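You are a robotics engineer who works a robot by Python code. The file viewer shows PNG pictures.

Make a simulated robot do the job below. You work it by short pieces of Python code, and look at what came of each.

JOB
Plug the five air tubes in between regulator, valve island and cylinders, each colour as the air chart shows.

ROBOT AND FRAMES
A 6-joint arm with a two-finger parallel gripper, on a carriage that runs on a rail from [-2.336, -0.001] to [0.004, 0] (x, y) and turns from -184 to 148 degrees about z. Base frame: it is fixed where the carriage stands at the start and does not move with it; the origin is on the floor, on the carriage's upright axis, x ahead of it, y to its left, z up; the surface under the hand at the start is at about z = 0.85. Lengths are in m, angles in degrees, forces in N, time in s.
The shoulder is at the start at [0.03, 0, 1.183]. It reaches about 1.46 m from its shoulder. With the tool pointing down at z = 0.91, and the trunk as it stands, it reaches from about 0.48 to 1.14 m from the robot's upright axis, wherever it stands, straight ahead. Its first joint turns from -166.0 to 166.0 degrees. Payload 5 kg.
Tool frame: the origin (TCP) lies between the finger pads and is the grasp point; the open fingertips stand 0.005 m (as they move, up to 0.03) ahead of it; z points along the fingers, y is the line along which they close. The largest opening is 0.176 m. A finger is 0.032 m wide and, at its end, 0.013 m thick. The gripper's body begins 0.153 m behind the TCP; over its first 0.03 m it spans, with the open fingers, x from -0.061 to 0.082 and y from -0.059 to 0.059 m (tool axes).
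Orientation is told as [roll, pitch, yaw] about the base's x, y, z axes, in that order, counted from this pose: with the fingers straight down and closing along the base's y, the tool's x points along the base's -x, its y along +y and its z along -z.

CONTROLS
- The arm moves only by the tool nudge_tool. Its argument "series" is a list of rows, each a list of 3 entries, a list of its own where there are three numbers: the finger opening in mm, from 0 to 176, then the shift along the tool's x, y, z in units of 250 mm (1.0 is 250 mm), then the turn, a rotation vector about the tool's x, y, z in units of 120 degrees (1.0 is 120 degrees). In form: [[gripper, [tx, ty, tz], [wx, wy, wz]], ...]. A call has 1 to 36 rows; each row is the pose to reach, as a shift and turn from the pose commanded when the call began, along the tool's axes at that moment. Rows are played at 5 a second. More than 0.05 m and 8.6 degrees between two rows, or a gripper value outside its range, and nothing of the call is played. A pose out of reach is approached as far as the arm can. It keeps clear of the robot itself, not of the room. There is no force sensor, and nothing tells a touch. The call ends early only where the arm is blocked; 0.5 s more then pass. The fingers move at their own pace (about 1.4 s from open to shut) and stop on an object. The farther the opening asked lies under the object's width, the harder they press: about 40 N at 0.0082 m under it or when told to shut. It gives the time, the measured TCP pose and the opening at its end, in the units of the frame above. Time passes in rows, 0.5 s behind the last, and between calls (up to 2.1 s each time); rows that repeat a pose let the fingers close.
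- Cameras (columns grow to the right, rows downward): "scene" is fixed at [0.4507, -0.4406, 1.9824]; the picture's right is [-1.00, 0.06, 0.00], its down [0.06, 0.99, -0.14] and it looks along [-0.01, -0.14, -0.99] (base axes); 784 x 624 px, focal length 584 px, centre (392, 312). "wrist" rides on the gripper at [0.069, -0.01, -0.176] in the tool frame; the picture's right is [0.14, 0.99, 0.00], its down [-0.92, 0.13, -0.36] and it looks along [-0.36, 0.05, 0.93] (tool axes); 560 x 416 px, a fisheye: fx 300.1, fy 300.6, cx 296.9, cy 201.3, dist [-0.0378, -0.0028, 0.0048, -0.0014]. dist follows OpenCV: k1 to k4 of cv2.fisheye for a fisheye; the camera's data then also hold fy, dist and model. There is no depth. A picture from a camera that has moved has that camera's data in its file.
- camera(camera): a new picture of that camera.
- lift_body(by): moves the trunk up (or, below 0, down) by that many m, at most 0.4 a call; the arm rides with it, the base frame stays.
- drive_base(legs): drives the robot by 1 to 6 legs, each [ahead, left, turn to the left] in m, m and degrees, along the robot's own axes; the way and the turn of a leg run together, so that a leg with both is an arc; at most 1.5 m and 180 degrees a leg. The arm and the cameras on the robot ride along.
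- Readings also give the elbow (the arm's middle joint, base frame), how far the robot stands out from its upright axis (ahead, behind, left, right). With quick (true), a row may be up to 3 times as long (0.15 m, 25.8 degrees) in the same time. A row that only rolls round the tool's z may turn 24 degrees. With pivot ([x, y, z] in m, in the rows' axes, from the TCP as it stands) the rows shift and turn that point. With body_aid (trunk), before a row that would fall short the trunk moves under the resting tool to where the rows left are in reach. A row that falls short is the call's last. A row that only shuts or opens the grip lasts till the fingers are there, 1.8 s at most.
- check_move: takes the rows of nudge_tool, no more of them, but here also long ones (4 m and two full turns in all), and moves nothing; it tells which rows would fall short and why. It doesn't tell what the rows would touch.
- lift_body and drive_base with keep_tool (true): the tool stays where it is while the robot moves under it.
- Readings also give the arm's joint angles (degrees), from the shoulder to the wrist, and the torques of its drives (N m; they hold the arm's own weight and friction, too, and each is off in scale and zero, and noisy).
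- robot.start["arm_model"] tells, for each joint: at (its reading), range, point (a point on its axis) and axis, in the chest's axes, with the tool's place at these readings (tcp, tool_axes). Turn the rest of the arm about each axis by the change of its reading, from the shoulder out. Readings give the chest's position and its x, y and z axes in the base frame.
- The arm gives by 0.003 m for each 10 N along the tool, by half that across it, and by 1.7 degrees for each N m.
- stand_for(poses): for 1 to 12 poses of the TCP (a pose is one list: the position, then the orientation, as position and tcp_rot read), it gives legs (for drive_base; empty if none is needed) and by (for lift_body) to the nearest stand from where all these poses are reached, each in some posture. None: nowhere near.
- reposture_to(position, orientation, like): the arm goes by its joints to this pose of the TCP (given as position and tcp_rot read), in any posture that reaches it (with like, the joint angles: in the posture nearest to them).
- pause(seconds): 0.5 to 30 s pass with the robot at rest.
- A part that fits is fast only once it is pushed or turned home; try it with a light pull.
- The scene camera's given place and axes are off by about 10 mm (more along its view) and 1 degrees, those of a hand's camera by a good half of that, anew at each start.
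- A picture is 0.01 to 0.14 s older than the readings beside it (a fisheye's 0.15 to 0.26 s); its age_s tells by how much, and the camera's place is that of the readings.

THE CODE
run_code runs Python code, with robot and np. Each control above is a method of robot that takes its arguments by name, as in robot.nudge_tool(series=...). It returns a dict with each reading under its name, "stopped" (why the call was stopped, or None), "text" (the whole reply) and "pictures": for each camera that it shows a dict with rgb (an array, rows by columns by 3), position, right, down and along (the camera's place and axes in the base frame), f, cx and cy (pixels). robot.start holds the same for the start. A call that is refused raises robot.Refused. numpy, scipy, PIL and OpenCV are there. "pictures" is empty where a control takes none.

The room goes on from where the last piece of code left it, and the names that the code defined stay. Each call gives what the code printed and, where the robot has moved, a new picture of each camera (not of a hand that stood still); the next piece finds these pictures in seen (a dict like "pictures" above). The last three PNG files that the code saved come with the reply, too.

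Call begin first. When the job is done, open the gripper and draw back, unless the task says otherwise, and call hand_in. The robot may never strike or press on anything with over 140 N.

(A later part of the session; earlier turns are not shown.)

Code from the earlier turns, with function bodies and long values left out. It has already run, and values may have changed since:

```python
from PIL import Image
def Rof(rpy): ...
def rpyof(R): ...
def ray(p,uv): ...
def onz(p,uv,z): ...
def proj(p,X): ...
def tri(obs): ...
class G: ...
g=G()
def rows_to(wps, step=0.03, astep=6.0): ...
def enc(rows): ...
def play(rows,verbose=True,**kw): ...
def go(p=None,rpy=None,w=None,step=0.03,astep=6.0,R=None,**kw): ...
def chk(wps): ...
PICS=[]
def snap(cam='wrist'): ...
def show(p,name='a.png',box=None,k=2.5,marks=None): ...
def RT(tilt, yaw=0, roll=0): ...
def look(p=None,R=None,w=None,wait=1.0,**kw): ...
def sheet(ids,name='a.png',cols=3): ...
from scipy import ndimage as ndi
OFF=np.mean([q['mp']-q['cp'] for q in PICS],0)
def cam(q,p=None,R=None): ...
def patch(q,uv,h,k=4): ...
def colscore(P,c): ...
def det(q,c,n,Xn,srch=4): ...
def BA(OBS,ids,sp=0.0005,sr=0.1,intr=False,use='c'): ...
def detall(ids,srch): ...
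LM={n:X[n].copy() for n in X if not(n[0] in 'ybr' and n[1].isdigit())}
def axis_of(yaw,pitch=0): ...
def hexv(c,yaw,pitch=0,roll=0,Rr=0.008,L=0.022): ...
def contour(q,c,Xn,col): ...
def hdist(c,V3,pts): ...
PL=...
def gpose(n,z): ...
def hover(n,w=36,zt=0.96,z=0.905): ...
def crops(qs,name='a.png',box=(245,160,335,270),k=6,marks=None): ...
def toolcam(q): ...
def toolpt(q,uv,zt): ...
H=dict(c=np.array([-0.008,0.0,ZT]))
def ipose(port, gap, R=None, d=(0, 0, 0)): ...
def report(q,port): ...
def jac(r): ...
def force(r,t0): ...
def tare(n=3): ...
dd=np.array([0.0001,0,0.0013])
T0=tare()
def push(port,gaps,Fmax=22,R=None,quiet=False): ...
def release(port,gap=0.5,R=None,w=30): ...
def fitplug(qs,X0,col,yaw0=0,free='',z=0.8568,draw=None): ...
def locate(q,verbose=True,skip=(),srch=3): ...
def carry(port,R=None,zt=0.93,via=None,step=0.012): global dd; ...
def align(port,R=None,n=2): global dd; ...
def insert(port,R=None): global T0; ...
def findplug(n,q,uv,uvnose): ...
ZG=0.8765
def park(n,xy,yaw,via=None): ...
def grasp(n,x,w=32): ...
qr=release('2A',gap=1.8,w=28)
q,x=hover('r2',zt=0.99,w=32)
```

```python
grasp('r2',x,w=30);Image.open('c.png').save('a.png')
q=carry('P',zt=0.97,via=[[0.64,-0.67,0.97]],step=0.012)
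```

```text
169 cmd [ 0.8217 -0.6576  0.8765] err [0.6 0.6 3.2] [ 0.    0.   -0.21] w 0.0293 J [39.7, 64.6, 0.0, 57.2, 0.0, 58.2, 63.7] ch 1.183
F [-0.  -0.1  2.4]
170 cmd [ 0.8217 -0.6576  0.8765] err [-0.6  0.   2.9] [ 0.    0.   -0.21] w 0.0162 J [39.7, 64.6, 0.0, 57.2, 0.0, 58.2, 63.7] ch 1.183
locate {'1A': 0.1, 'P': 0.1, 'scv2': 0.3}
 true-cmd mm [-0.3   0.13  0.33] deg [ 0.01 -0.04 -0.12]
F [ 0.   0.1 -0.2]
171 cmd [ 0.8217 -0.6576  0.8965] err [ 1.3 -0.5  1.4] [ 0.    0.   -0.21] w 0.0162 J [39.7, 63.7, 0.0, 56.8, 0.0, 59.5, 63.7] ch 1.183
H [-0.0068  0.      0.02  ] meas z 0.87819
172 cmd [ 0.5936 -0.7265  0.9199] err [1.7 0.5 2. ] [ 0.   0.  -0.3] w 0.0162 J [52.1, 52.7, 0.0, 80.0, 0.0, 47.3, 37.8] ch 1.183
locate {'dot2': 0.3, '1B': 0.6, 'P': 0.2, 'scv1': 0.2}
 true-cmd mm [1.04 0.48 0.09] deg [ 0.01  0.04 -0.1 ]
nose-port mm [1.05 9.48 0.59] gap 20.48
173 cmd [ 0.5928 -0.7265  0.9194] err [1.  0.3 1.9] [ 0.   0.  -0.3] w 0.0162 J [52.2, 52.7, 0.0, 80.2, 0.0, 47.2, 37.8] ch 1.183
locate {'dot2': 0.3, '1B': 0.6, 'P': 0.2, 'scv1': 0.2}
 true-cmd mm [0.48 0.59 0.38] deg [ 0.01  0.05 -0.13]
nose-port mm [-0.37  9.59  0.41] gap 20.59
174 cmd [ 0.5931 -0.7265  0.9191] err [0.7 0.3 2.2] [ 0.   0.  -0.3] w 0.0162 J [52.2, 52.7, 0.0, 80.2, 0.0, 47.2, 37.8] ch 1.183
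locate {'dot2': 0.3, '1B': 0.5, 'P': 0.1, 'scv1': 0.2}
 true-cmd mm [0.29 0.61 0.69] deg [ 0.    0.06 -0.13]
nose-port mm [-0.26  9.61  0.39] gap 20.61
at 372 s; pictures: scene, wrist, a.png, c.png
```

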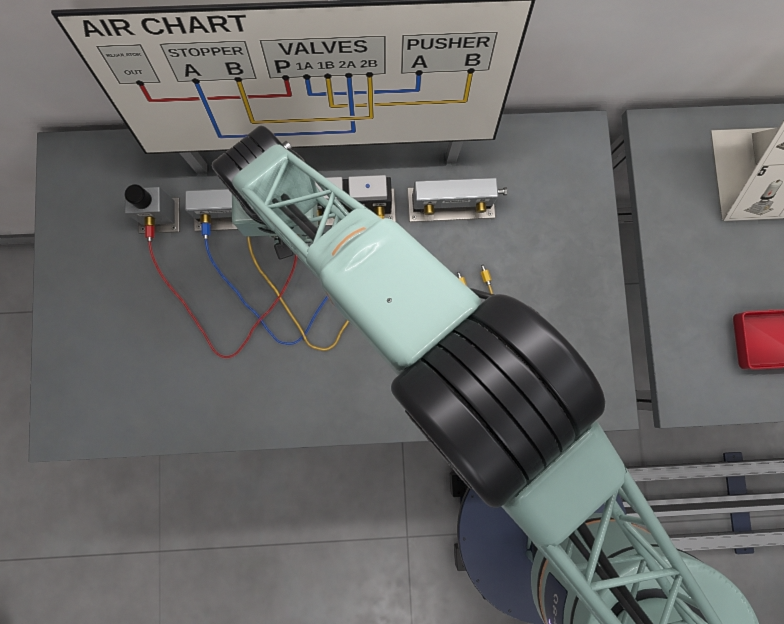

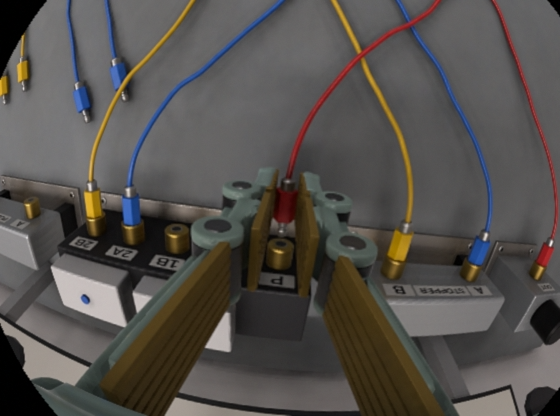

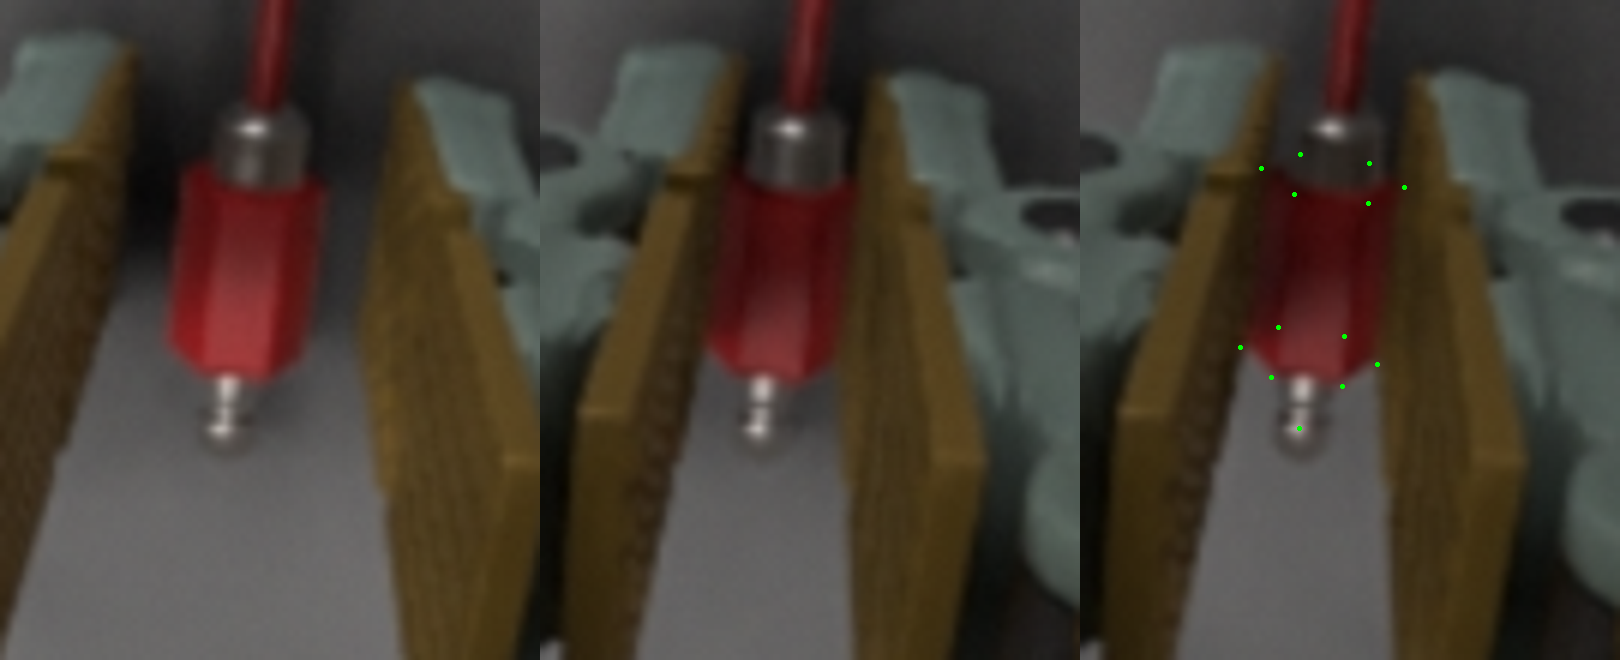

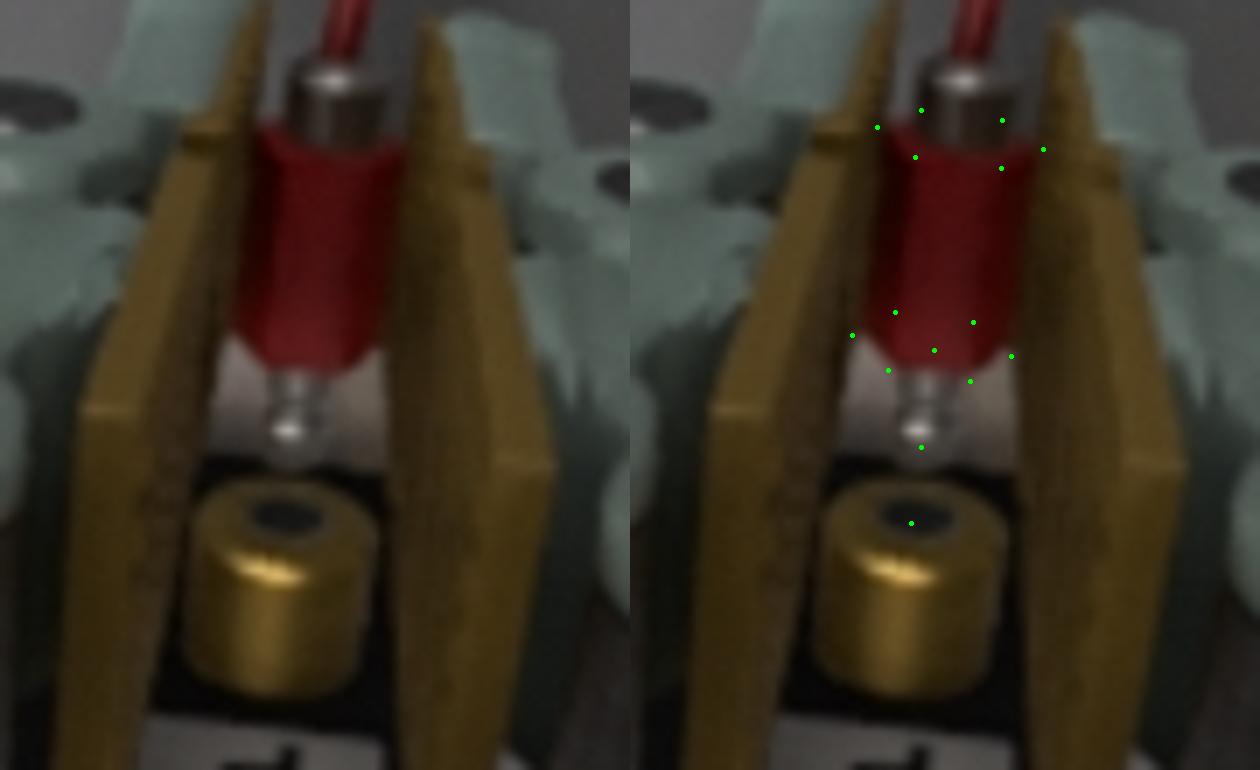

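```python
def insert(port,R=None):
    global T0,NEUT
    p,Rr=ipose(port,0.015,R=R,d=dd);go(p,R=Rr,step=0.002,verbose=False);T0=tare()
    A=push(port,[13,11,9,7.5,6],Fmax=11,R=R)
    if np.linalg.norm(force(g.last,T0))>11:
        print('early resistance');crops(A,'c.png',k=5,box=(255,170,310,260));return False
    B=push(port,[4,2,0,-1.5,-3,-4.5,-6,-7,-8,-9],Fmax=21,R=R)
    print('pull');C_=push(port,[-3,0.5],Fmax=99,R=R)
    for gp in (2,3,4,5):
        C_+=push(port,[gp],Fmax=99,R=R);Fy=force(g.last,T0)[1]
        if Fy<-6: break
    NEUT=gp+Fy/2.7;print('neutral',NEUT)
    crops([A[0],A[2],A[4],B[2],B[-1],C_[1],C_[-1]],'c.png',k=5,box=(255,170,310,260));return True
dd[2]+=0.0004
insert('P')
```

```text
cmd 13.0 F [ 0.1 -0.   0.4] w 0.0162 err [ 0.6 -0.7  1.1] nose-port mm [0.77 1.99 0.34] gap 12.99
cmd 11.0 F [-0.1  1.2  1.1] w 0.0162 err [ 0.6 -0.5  0.4] nose-port mm [0.47 0.15 0.4 ] gap 11.15
cmd 9.0 F [0.1 2.9 0.4] w 0.0162 err [0.5 1.3 0.4] nose-port mm [ 0.3  -1.09  0.24] gap 9.91
cmd 7.5 F [-0.   4.1  2.6] w 0.0162 err [0.5 2.2 1.4] nose-port mm [ 0.49 -1.76  0.42] gap 9.24
cmd 6.0 F [-0.2  4.1  2.8] w 0.0162 err [-0.3  1.6  0.3] nose-port mm [ 0.15 -4.03  0.25] gap 6.97
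cmd 4.0 F [-0.7  6.5  3.6] w 0.0162 err [-0.   2.7  0.9] nose-port mm [ 0.26 -4.5   0.62] gap 6.5
cmd 2.0 F [-1.8  9.5  2.7] w 0.0162 err [-0.2  2.   0.9] nose-port mm [-0.33 -6.26 -0.02] gap 4.74
cmd 0.0 F [-2.4 11.5  3.8] w 0.0162 err [-0.2  3.5  1. ] nose-port mm [-0.19 -6.64  0.28] gap 4.36
cmd -1.5 F [-1.8  9.2  3.2] w 0.0162 err [-0.3  3.1  0.3] nose-port mm [-0.08 -9.54  0.17] gap 1.46
cmd -3.0 F [-2.5  9.2  1.6] w 0.0162 err [0.7 3.7 0.3] nose-port mm [  0.16 -10.16   0.45] gap 0.84
cmd -4.5 F [-3.  12.4  2.7] w 0.0162 err [1.1 4.1 0.5] nose-port mm [  0.32 -10.87   0.59] gap 0.13
cmd -6.0 F [-3.  17.6  1.4] w 0.0162 err [1.1 5.5 0.6] nose-port mm [  0.34 -10.84   0.61] gap 0.16
cmd -7.0 F [-3.1 20.6  3.6] w 0.0162 err [1.1 6.5 0.6] nose-port mm [  0.37 -10.8    0.53] gap 0.2
pull
cmd -3.0 F [-2.6  8.7  2.8] w 0.0162 err [1.1 2.6 0.5] nose-port mm [  0.33 -10.69   0.46] gap 0.31
cmd 0.5 F [0.1 0.1 0.2] w 0.0162 err [ 1.  -0.8  0.4] nose-port mm [  0.11 -10.9    0.31] gap 0.1
cmd 2.0 F [-0.2 -2.9 -1.3] w 0.0162 err [ 1.  -2.2  0.3] nose-port mm [  0.16 -10.47   0.31] gap 0.53
cmd 3.0 F [-0.7 -5.5 -1.1] w 0.0162 err [ 1.  -3.2  0.3] nose-port mm [  0.03 -10.68   0.28] gap 0.32
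cmd 4.0 F [-1.2 -9.3 -1.2] w 0.0162 err [ 1.2 -3.   0. ] nose-port mm [  0.05 -10.05   0.38] gap 0.95
neutral 0.5732476534847288
at 392 s; pictures: scene, wrist, c.png
```

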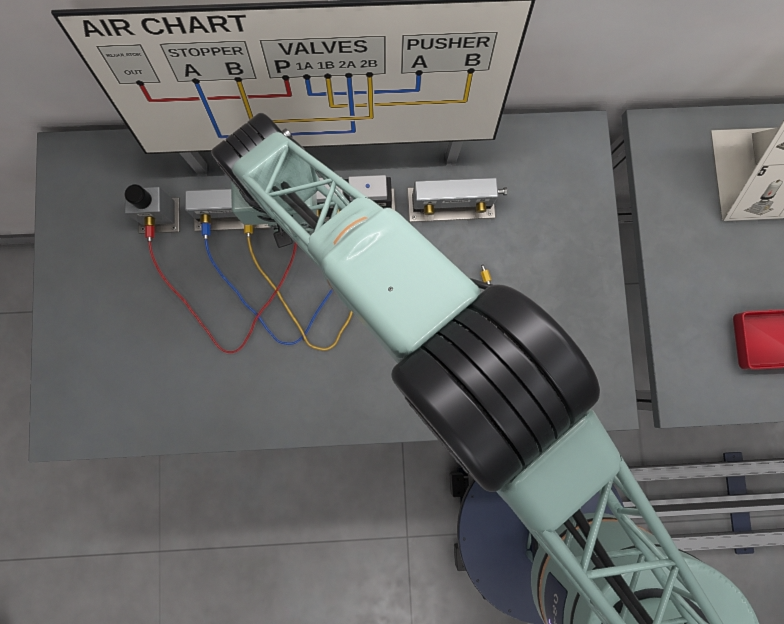

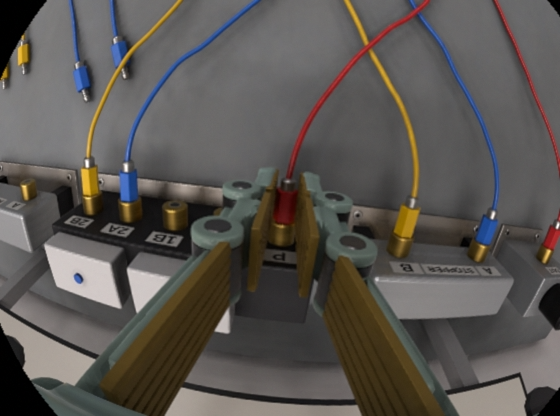

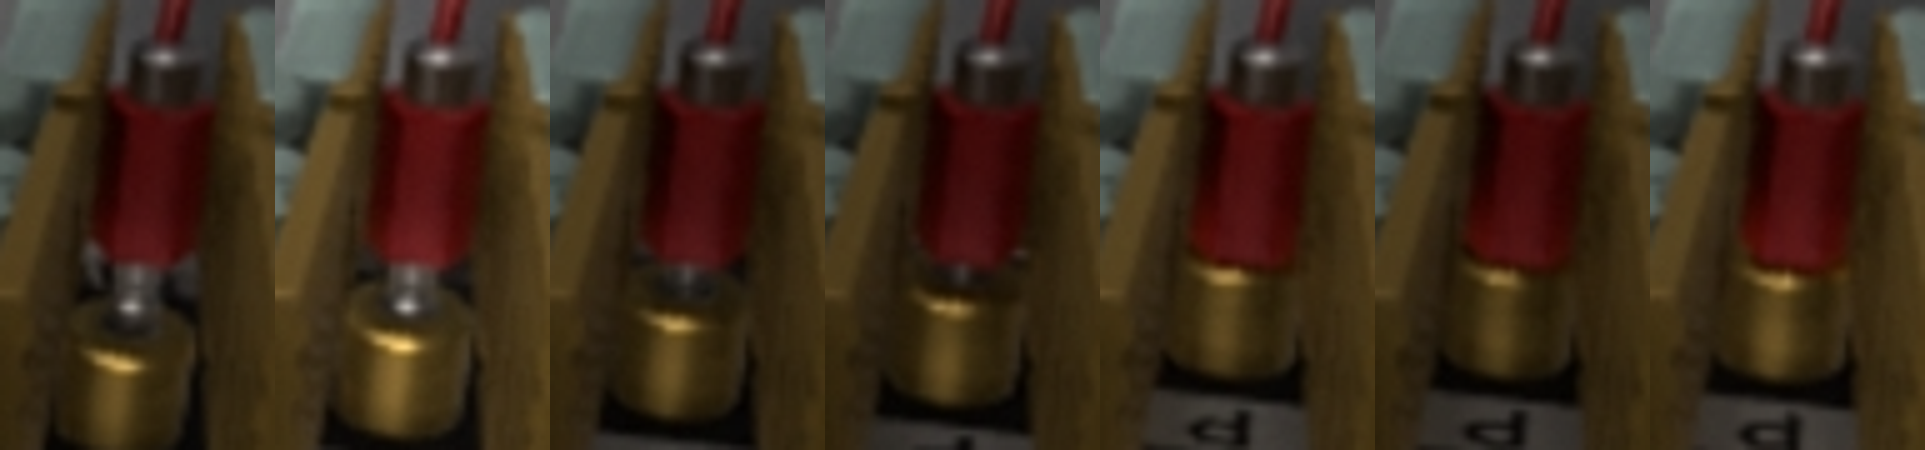

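```python
push('P',[0,-4],Fmax=99)
LM.pop('P')
qr=release('P',gap=0.3,w=28);show(qr,'c.png',box=(200,140,380,300),k=4)
p,R=gpose('b3',0.96)
qa=look(p+[0,-0.03,0],R,w=26);locate(qa);show(qa,'a.png')
p,R=gpose('b3',0.935)
qb=look(p+[-0.012,-0.005,0],R,w=26);locate(qb);show(qb,'b.png')
```

```text
cmd 0.0 F [-1.8  2.8  1.9] w 0.0162 err [1.2 0.9 0.2] nose-port mm [  0.1  -10.44   0.27] gap 0.56
cmd -4.0 F [ 0.7 10.3  2.4] w 0.0162 err [-0.1  3.   1.3] nose-port mm [  0.09 -10.79   0.35] gap 0.21
195 cmd [ 0.5933 -0.7462  0.9491] err [ 0.4 -0.4  1.2] [-0.1 -0.  -0.1] w 0.0285 J [52.9, 52.3, 0.0, 76.8, 0.0, 50.8, 37.1] ch 1.1827
196 cmd [ 0.4311 -0.6764  0.96  ] err [-1.4  0.4  1.9] [ 0.   0.  -0.1] w 0.0261 J [59.4, 41.4, 0.0, 101.1, 0.0, 37.5, 7.8] ch 1.1822
locate {'dot2': 0.1, 'dot1': 0.1, 'pB': 0.2, 'pA': 0.2}
 true-cmd mm [-1.83  0.63  0.61] deg [-0.    0.08 -0.05]
197 cmd [ 0.4191 -0.6514  0.935 ] err [-0.9  2.4  3.1] [ 0.   0.  -0.1] w 0.0261 J [59.1, 41.4, 0.0, 105.6, 0.0, 33.1, 8.1] ch 1.1822
locate {'dot2': 0.2, 'dot1': 0.1, '1B': 0.2, 'pB': 0.2, 'pA': 0.2}
 true-cmd mm [-0.23 -0.71 -0.35] deg [0.01 0.11 0.  ]
at 404 s; pictures: scene, wrist, c.png, a.png, b.png
```

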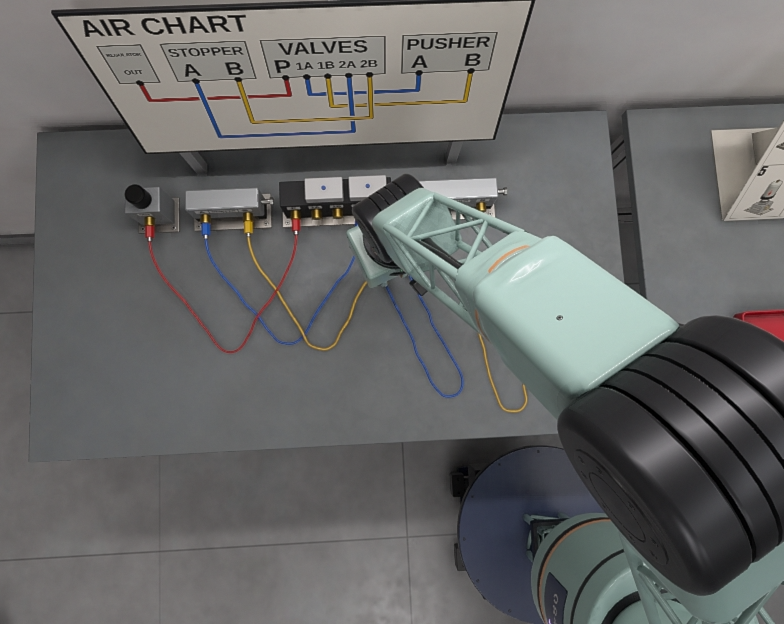

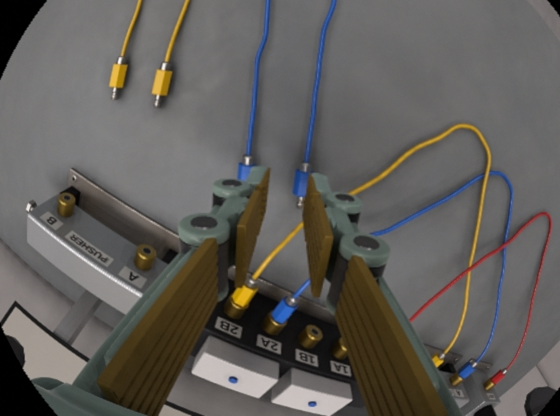

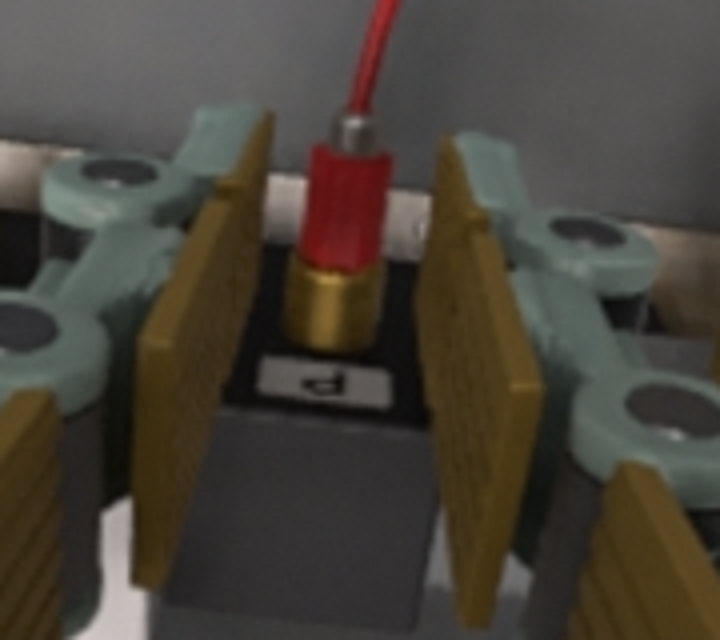

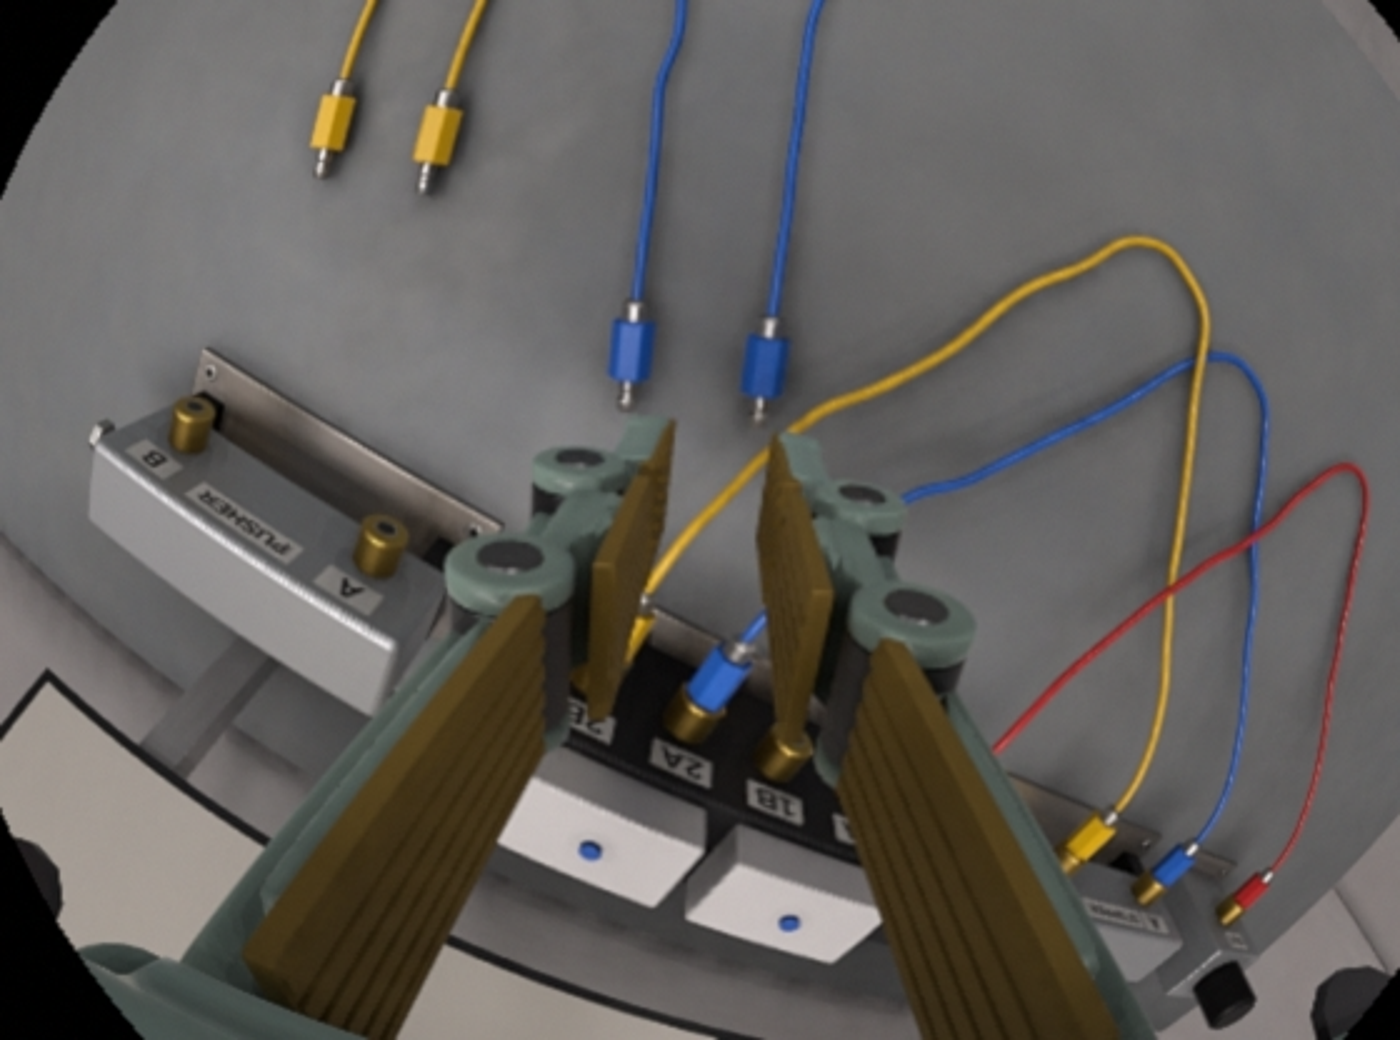

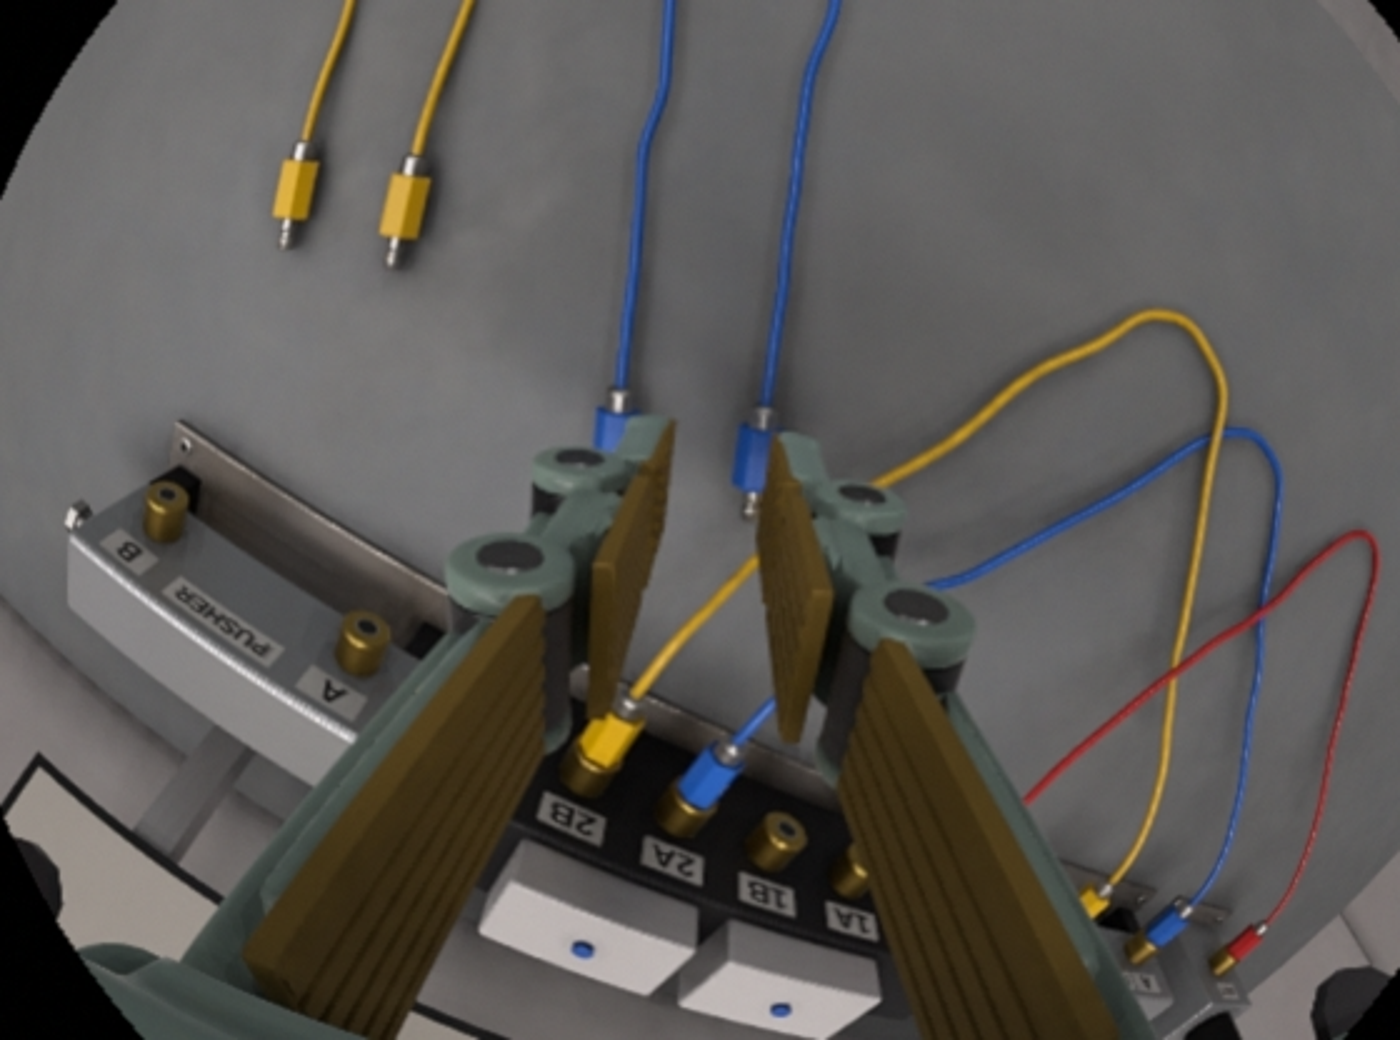

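```python
x,r=fitplug([qa],np.array([*PL['b3'][:2],0.8568]),'b',22.8);print(x,r)
p,R=gpose('b3',ZG)
for uv in [(290,193),(303,183),(325,165),(340,159),(360,152),(380,141)]:
    out=[]
    for j in (174,166,142):
        qj=PICS[j];zs=np.arange(0.852,0.905,0.0005);P=np.array([onz(cam(qa),uv,z) for z in zs]);u=proj(cam(qj),P)
        f=ndi.map_coordinates(colscore(qj['rgb'].astype(float),'y'),u[:,::-1].T,order=1);k=f.argmax();out.append((P[k].round(4),(R.T@(P[k]-p)*1000).round(0),int(f[k])))
    print(uv,out)
```

```text
[ 433.4303 -652.2229  856.7999   23.1791   -0.       -0.        7.9933   21.9999] 0.34085718464552267
(290, 193) [(array([ 0.4401, -0.6907,  0.8855]), array([-44.,  -9.,  -9.]), 117), (array([ 0.4408, -0.6921,  0.881 ]), array([-46.,  -9.,  -4.]), 138), (array([ 0.4422, -0.6948,  0.8725]), array([-49.,  -8.,   4.]), 46)]
(303, 183) [(array([ 0.4454, -0.6777,  0.8835]), array([-34.,   1.,  -7.]), 120), (array([ 0.4456, -0.6779,  0.8825]), array([-35.,   1.,  -6.]), 132), (array([ 0.4513, -0.686 ,  0.852 ]), array([-44.,   3.,  24.]), 34)]
(325, 165) [(array([ 0.455 , -0.6556,  0.8755]), array([-18.,  18.,   1.]), 119), (array([ 0.455 , -0.6556,  0.8755]), array([-18.,  18.,   1.]), 141), (array([ 0.455 , -0.6556,  0.8755]), array([-18.,  18.,   1.]), 117)]
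(340, 159) [(array([ 0.464 , -0.6444,  0.873 ]), array([-11.,  31.,   4.]), 116), (array([ 0.464 , -0.6444,  0.873 ]), array([-11.,  31.,   4.]), 145), (array([ 0.4642, -0.6445,  0.8725]), array([-11.,  31.,   4.]), 123)]
(360, 152) [(array([ 0.4768, -0.6297,  0.87  ]), array([-2., 49.,  7.]), 115), (array([ 0.4764, -0.6296,  0.8715]), array([-2., 48.,  5.]), 146), (array([ 0.477 , -0.6297,  0.8695]), array([-2., 49.,  7.]), 116)]
(380, 141) [(array([ 0.4885, -0.6111,  0.8655]), array([10., 67., 11.]), 113), (array([ 0.4877, -0.6111,  0.868 ]), array([11., 66.,  9.]), 145), (array([ 0.4887, -0.6111,  0.865 ]), array([10., 67., 12.]), 117)]
at 404 s; pictures: none, as the robot has not moved
```

```python
PL['b3']=(0.4335,-0.6524,23.0)
p,R=gpose('b3',0.905)
go(p+R[:,0]*0.014+[0,0,0.025],R=R,w=26,step=0.01,verbose=False)
qa=look(p+R[:,0]*0.014,step=0.006);locate(qa)
x,r=fitplug([qa],np.array([*PL['b3'][:2],0.8568]),'b',23);print(x,r)
PL['b3']=(float(x[0]/1000),float(x[1]/1000),float(x[3]))
p,R=gpose('b3',0.8815)
qb=look(p+R[:,0]*0.014,R,step=0.005,wait=0.5)
qc=look(p,step=0.003,wait=0.5)
crops([qa,qb,qc],'a.png',box=(230,140,370,290),k=4)
```

```text
198 cmd [ 0.4253 -0.6331  0.905 ] err [ 0.8 -1.2  1.7] [ 0.09  0.04 -0.4 ] w 0.0261 J [58.0, 43.0, 0.0, 107.5, 0.0, 29.5, 9.2] ch 1.1822
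locate {'1B': 0.3, '1A': 0.3, 'pB': 0.3, 'pA': 0.1}
 true-cmd mm [-0.85 -0.59  0.38] deg [ 0.04  0.12 -0.2 ]
[ 432.9467 -652.5845  856.8      23.8024   -0.       -0.        7.7635   22.    ] 1.2350608084999881
199 cmd [ 0.4245 -0.6334  0.8815] err [ 1.9 -1.   1.9] [0.09 0.04 0.1 ] w 0.0261 J [58.0, 44.8, 0.0, 107.6, 0.0, 27.6, 8.2] ch 1.1822
200 cmd [ 0.4301 -0.6462  0.8815] err [ 0.9 -0.1  1. ] [0.09 0.04 0.1 ] w 0.0261 J [58.2, 45.5, 0.0, 105.7, 0.0, 28.9, 8.0] ch 1.1822
at 412 s; pictures: scene, wrist, a.png
```

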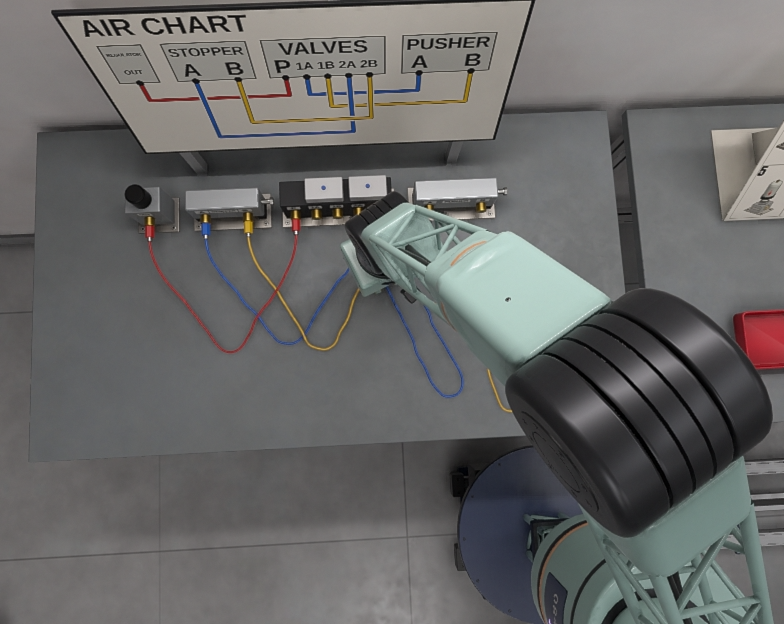

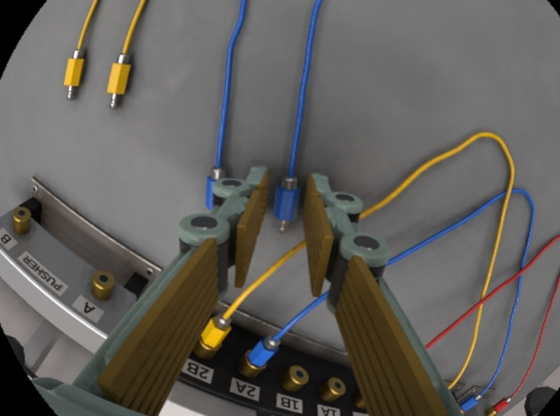

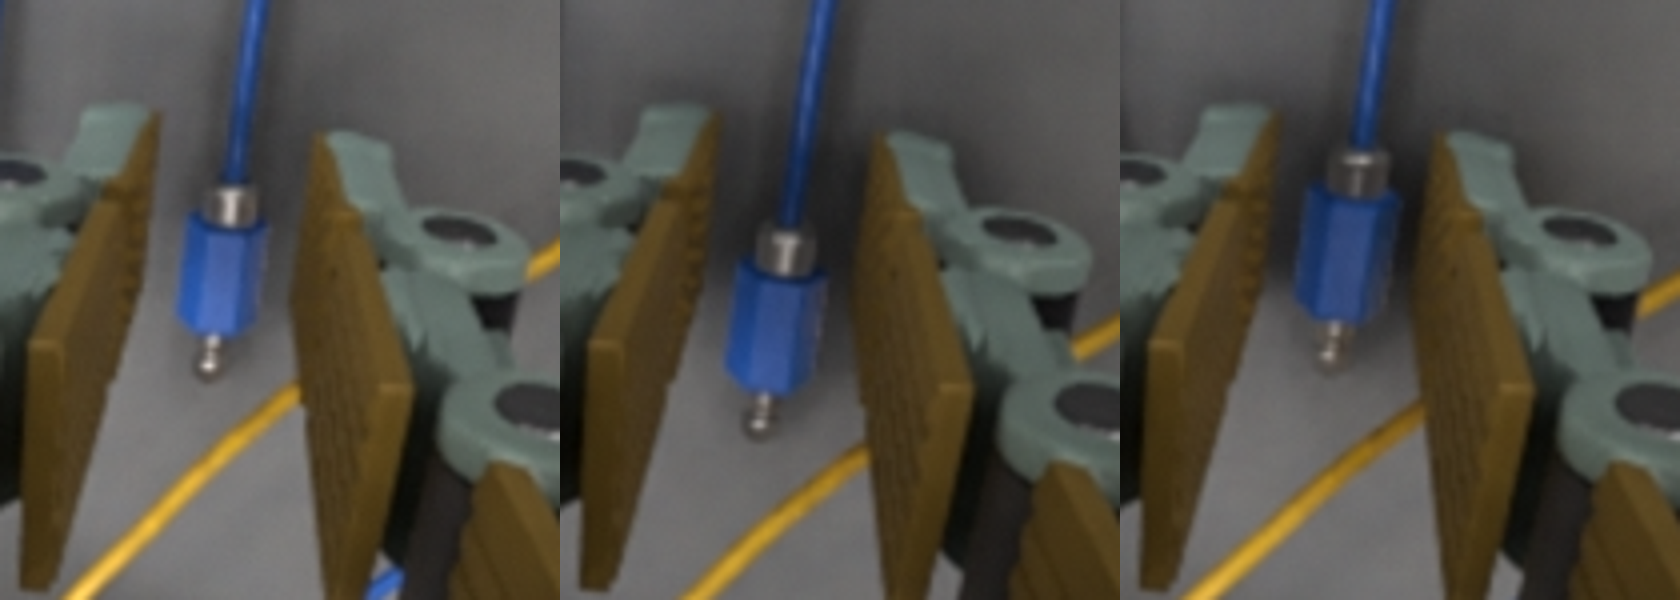

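```python
def grasp(n,x,w=30,off=(0,0,0)):
    PL[n]=(float(x[0]/1000),float(x[1]/1000),float(x[3]))
    p,R=gpose(n,ZG)
    go(p+[0,0,0.005],R=R,w=w,step=0.008,verbose=False);t0=tare(2)
    q0=look(p,R,step=0.002,wait=0.5);locate(q0,verbose=False);print('F',force(g.last,t0).round(1))
    q1=look(w=0,wait=0.5);locate(q1);print('F',force(g.last,t0).round(1))
    go(g.p+[0,0,0.004],step=0.001,verbose=False)
    if np.any(off): go(g.p+R@np.array(off),step=0.004,verbose=False)
    q2=look(g.p+[0,0,0.016],step=0.004,wait=0.5);locate(q2,verbose=False)
    H['c']=np.array([-0.0068,0,(q1['bp'][2]-0.8568+0.020)/2]);print('H',H['c'],'meas z',q1['mp'][2]-OFF[2])
    crops([q0,q1,q2],'a.png',marks=[[],[],np.vstack([proj(toolcam(q2),hexv(np.zeros(3),90)+H['c']),proj(toolcam(q2),H['c']+[-0.0205,0,0])])])
    if g.last['width']<0.012: raise RuntimeError('lost')
grasp('b3',x,w=26,off=(0.012,-0.008,0))
q=carry('1A',zt=0.965,via=[[0.53,-0.69,0.965]],step=0.012)
```

```text
201 cmd [ 0.4301 -0.6462  0.8765] err [1.6 0.5 2.3] [0.  0.  0.1] w 0.0261 J [58.2, 45.8, 0.0, 105.7, 0.0, 28.5, 8.0] ch 1.1822
F [ 0.7 -0.5  2.4]
202 cmd [ 0.4301 -0.6462  0.8765] err [-0.   0.9  2.2] [0.  0.  0.1] w 0.0161 J [58.2, 45.8, 0.0, 105.8, 0.0, 28.4, 8.0] ch 1.1822
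locate {'1B': 0.2, '1A': 0.4, 'pB': 0.3, 'pA': 0.2}
 true-cmd mm [-0.37 -0.2   0.4 ] deg [0.01 0.11 0.06]
F [-0.7 -0.   0.8]
203 cmd [ 0.418  -0.6384  0.8965] err [ 1.4 -1.   0.9] [-0.04  0.09  0.1 ] w 0.0161 J [58.7, 43.8, 0.0, 107.4, 0.0, 28.8, 7.6] ch 1.1822
H [-0.0068  0.      0.0201] meas z 0.8774900000000001
204 cmd [ 0.5536 -0.7267  0.9199] err [ 0.3 -0.   1.3] [-0.2 -0.3  0.2] w 0.0161 J [54.2, 50.8, 0.0, 84.6, 0.2, 44.2, 35.2] ch 1.1822
locate {'dot1': 0.2, '1A': 0.1, 'scv1': 1.5}
 true-cmd mm [ 0.59 -0.23  0.28] deg [-0.08 -0.21  0.06]
nose-port mm [0.76 8.74 0.82] gap 19.74
205 cmd [ 0.553  -0.7267  0.9192] err [ 1.2 -0.2  1.6] [-0.3  0.2 -0.3] w 0.0161 J [54.1, 51.0, 0.0, 84.4, -0.3, 44.6, 36.2] ch 1.1822
locate {'dot1': 0.2, '1A': 0.1, 'scv1': 1.3}
 true-cmd mm [ 0.11 -0.44 -0.1 ] deg [-0.16  0.06 -0.14]
nose-port mm [-0.52  8.51 -0.18] gap 19.51
206 cmd [ 0.5534 -0.7267  0.9193] err [ 2.  -0.2  0.8] [-0.3  0.2 -0.3] w 0.0161 J [54.1, 51.0, 0.0, 84.3, -0.3, 44.7, 36.2] ch 1.1822
locate {'dot1': 0.2, '1A': 0.1, 'scv1': 1.8}
 true-cmd mm [ 0.72 -0.39 -0.38] deg [-0.16  0.07 -0.13]
nose-port mm [ 0.51  8.55 -0.31] gap 19.55
at 430 s; pictures: scene, wrist, a.png, c.png
```

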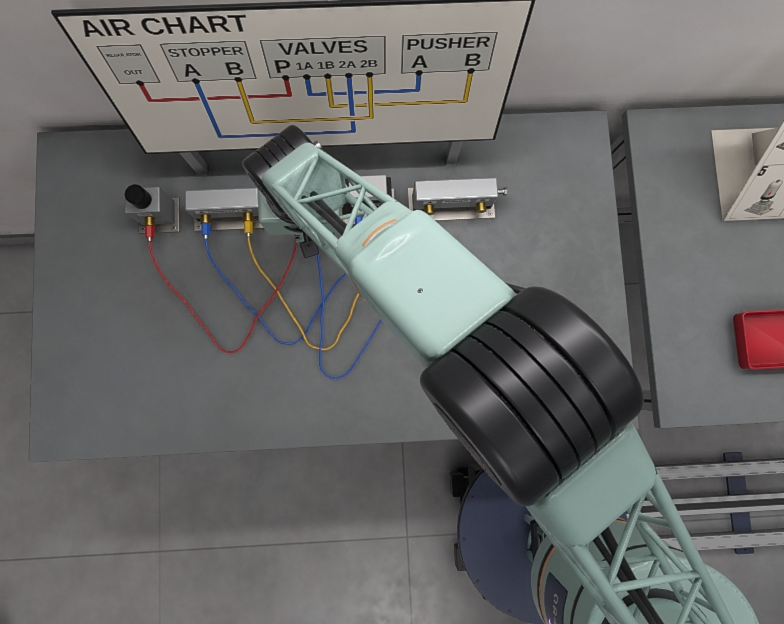

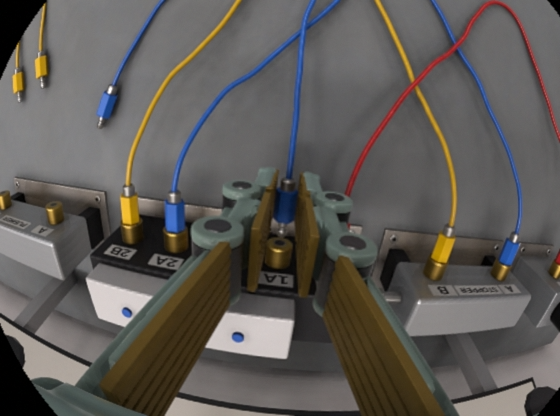

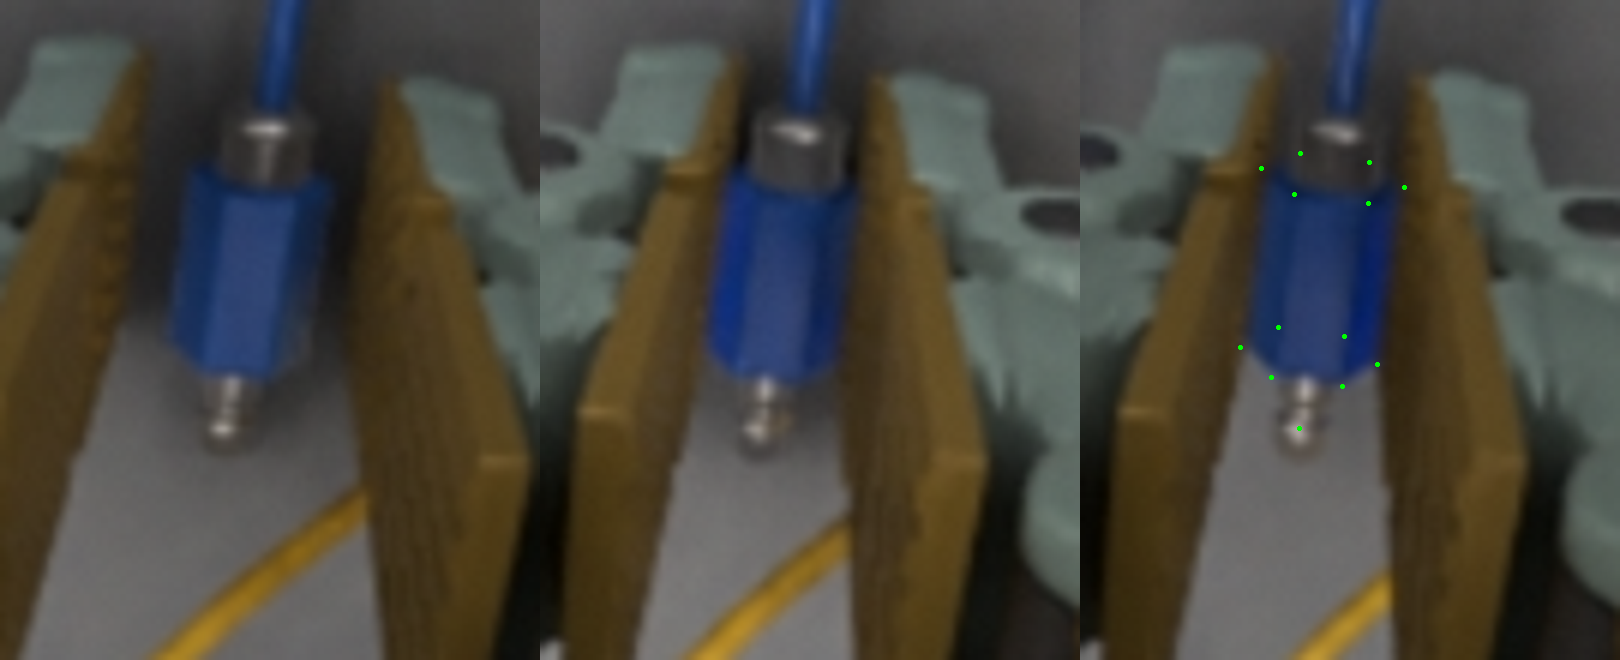

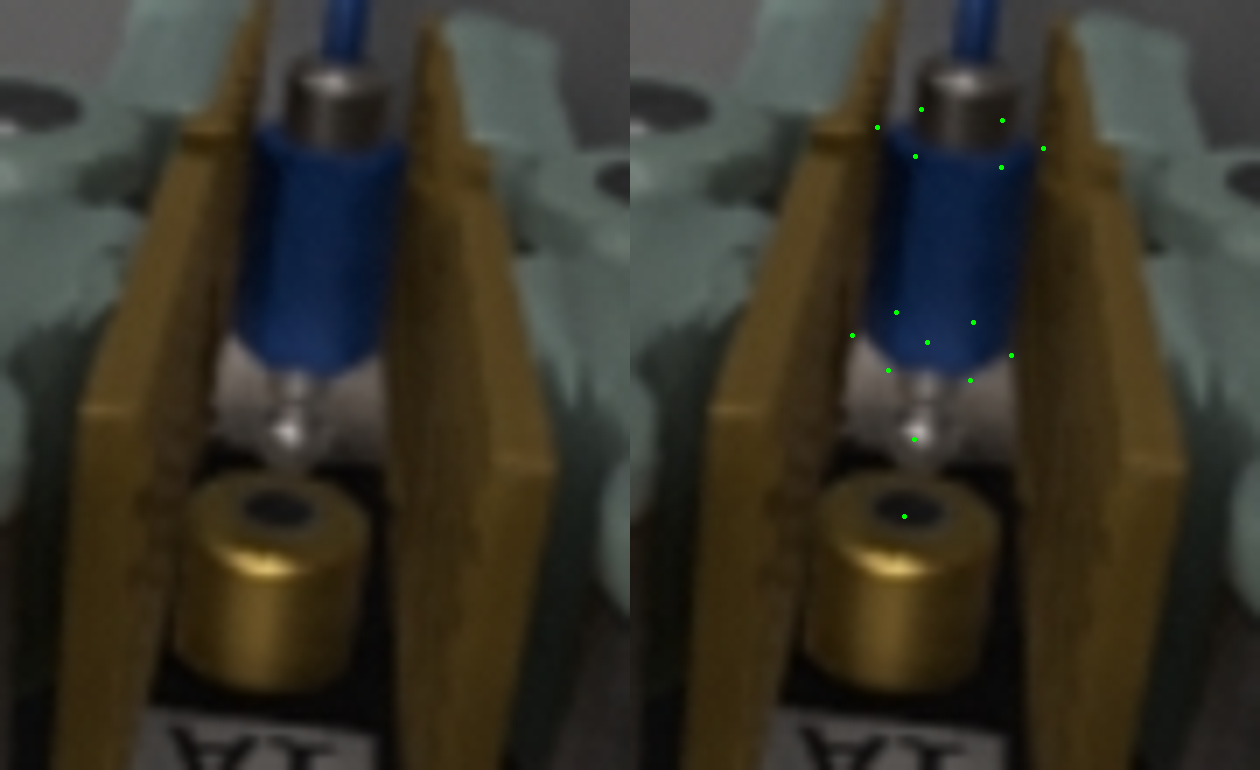

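```python
insert('1A')
```

```text
cmd 13.0 F [-0.3 -0.4 -0.2] w 0.0161 err [-0.4  1.   1.6] nose-port mm [-0.43  2.18  1.05] gap 13.18
cmd 11.0 F [ 1.5  0.6 -0.1] w 0.0161 err [ 0.4 -0.5 -0.2] nose-port mm [0.09 0.16 0.11] gap 11.16
cmd 9.0 F [1.4 3.2 1. ] w 0.0161 err [0.7 1.9 1. ] nose-port mm [ 0.13 -0.74  0.28] gap 10.26
cmd 7.5 F [0.8 2.2 0.4] w 0.0161 err [ 1.1  0.9 -0.7] nose-port mm [ 0.1  -3.06 -0.11] gap 7.94
cmd 6.0 F [0.9 2.5 1.4] w 0.0161 err [0.6 0.6 0.4] nose-port mm [-0.04 -4.35 -0.39] gap 6.65
cmd 4.0 F [1.3 6.6 1. ] w 0.0161 err [0.4 2.6 0.4] nose-port mm [ 0.08 -5.21 -0.09] gap 5.79
cmd 2.0 F [1.  9.1 1.9] w 0.0161 err [-0.9  3.6 -0.1] nose-port mm [ 0.15 -5.47  0.13] gap 5.53
cmd 0.0 F [ 0.7 11.3  1.7] w 0.0161 err [ 0.8  3.2 -0. ] nose-port mm [ 0.12 -7.23 -0.39] gap 3.77
cmd -1.5 F [0.8 8.8 0.4] w 0.0161 err [0.3 3.1 0.8] nose-port mm [ 0.26 -9.06  0.3 ] gap 1.94
cmd -3.0 F [ 0.5 10.2  3. ] w 0.0161 err [-0.2  3.8 -0.4] nose-port mm [  0.17 -10.49   0.01] gap 0.51
cmd -4.5 F [ 0.8 13.6  4. ] w 0.0161 err [-0.2  5.2 -0.3] nose-port mm [  0.13 -10.71  -0.09] gap 0.29
cmd -6.0 F [ 1.2 16.   1.7] w 0.0161 err [-0.2  6.7 -0.2] nose-port mm [  0.25 -10.66   0.02] gap 0.34
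cmd -7.0 F [ 1.4 18.4  2.4] w 0.0161 err [-0.2  7.6 -0.2] nose-port mm [  0.2  -10.87  -0.13] gap 0.13
cmd -8.0 F [ 1.8 21.1  1.2] w 0.0161 err [-0.2  8.6 -0.2] nose-port mm [  0.11 -11.29  -0.32] gap -0.3
pull
cmd -3.0 F [-0.4 10.4  0.7] w 0.0161 err [-0.2  3.7 -0.3] nose-port mm [  0.16 -10.78  -0.04] gap 0.22
cmd 0.5 F [ 0.1 -0.2 -0.4] w 0.0161 err [-0.2  0.4 -0.5] nose-port mm [  0.13 -10.51   0.12] gap 0.49
cmd 2.0 F [-0.2 -3.3 -1.1] w 0.0161 err [-0.2 -1.1 -0.5] nose-port mm [  0.32 -10.09   0.4 ] gap 0.91
cmd 3.0 F [-0.3 -6.6 -1.2] w 0.0161 err [-0.2 -2.  -0.6] nose-port mm [  0.24 -10.03   0.4 ] gap 0.97
neutral 0.5490622186724479
at 450 s; pictures: scene, wrist, c.png
```

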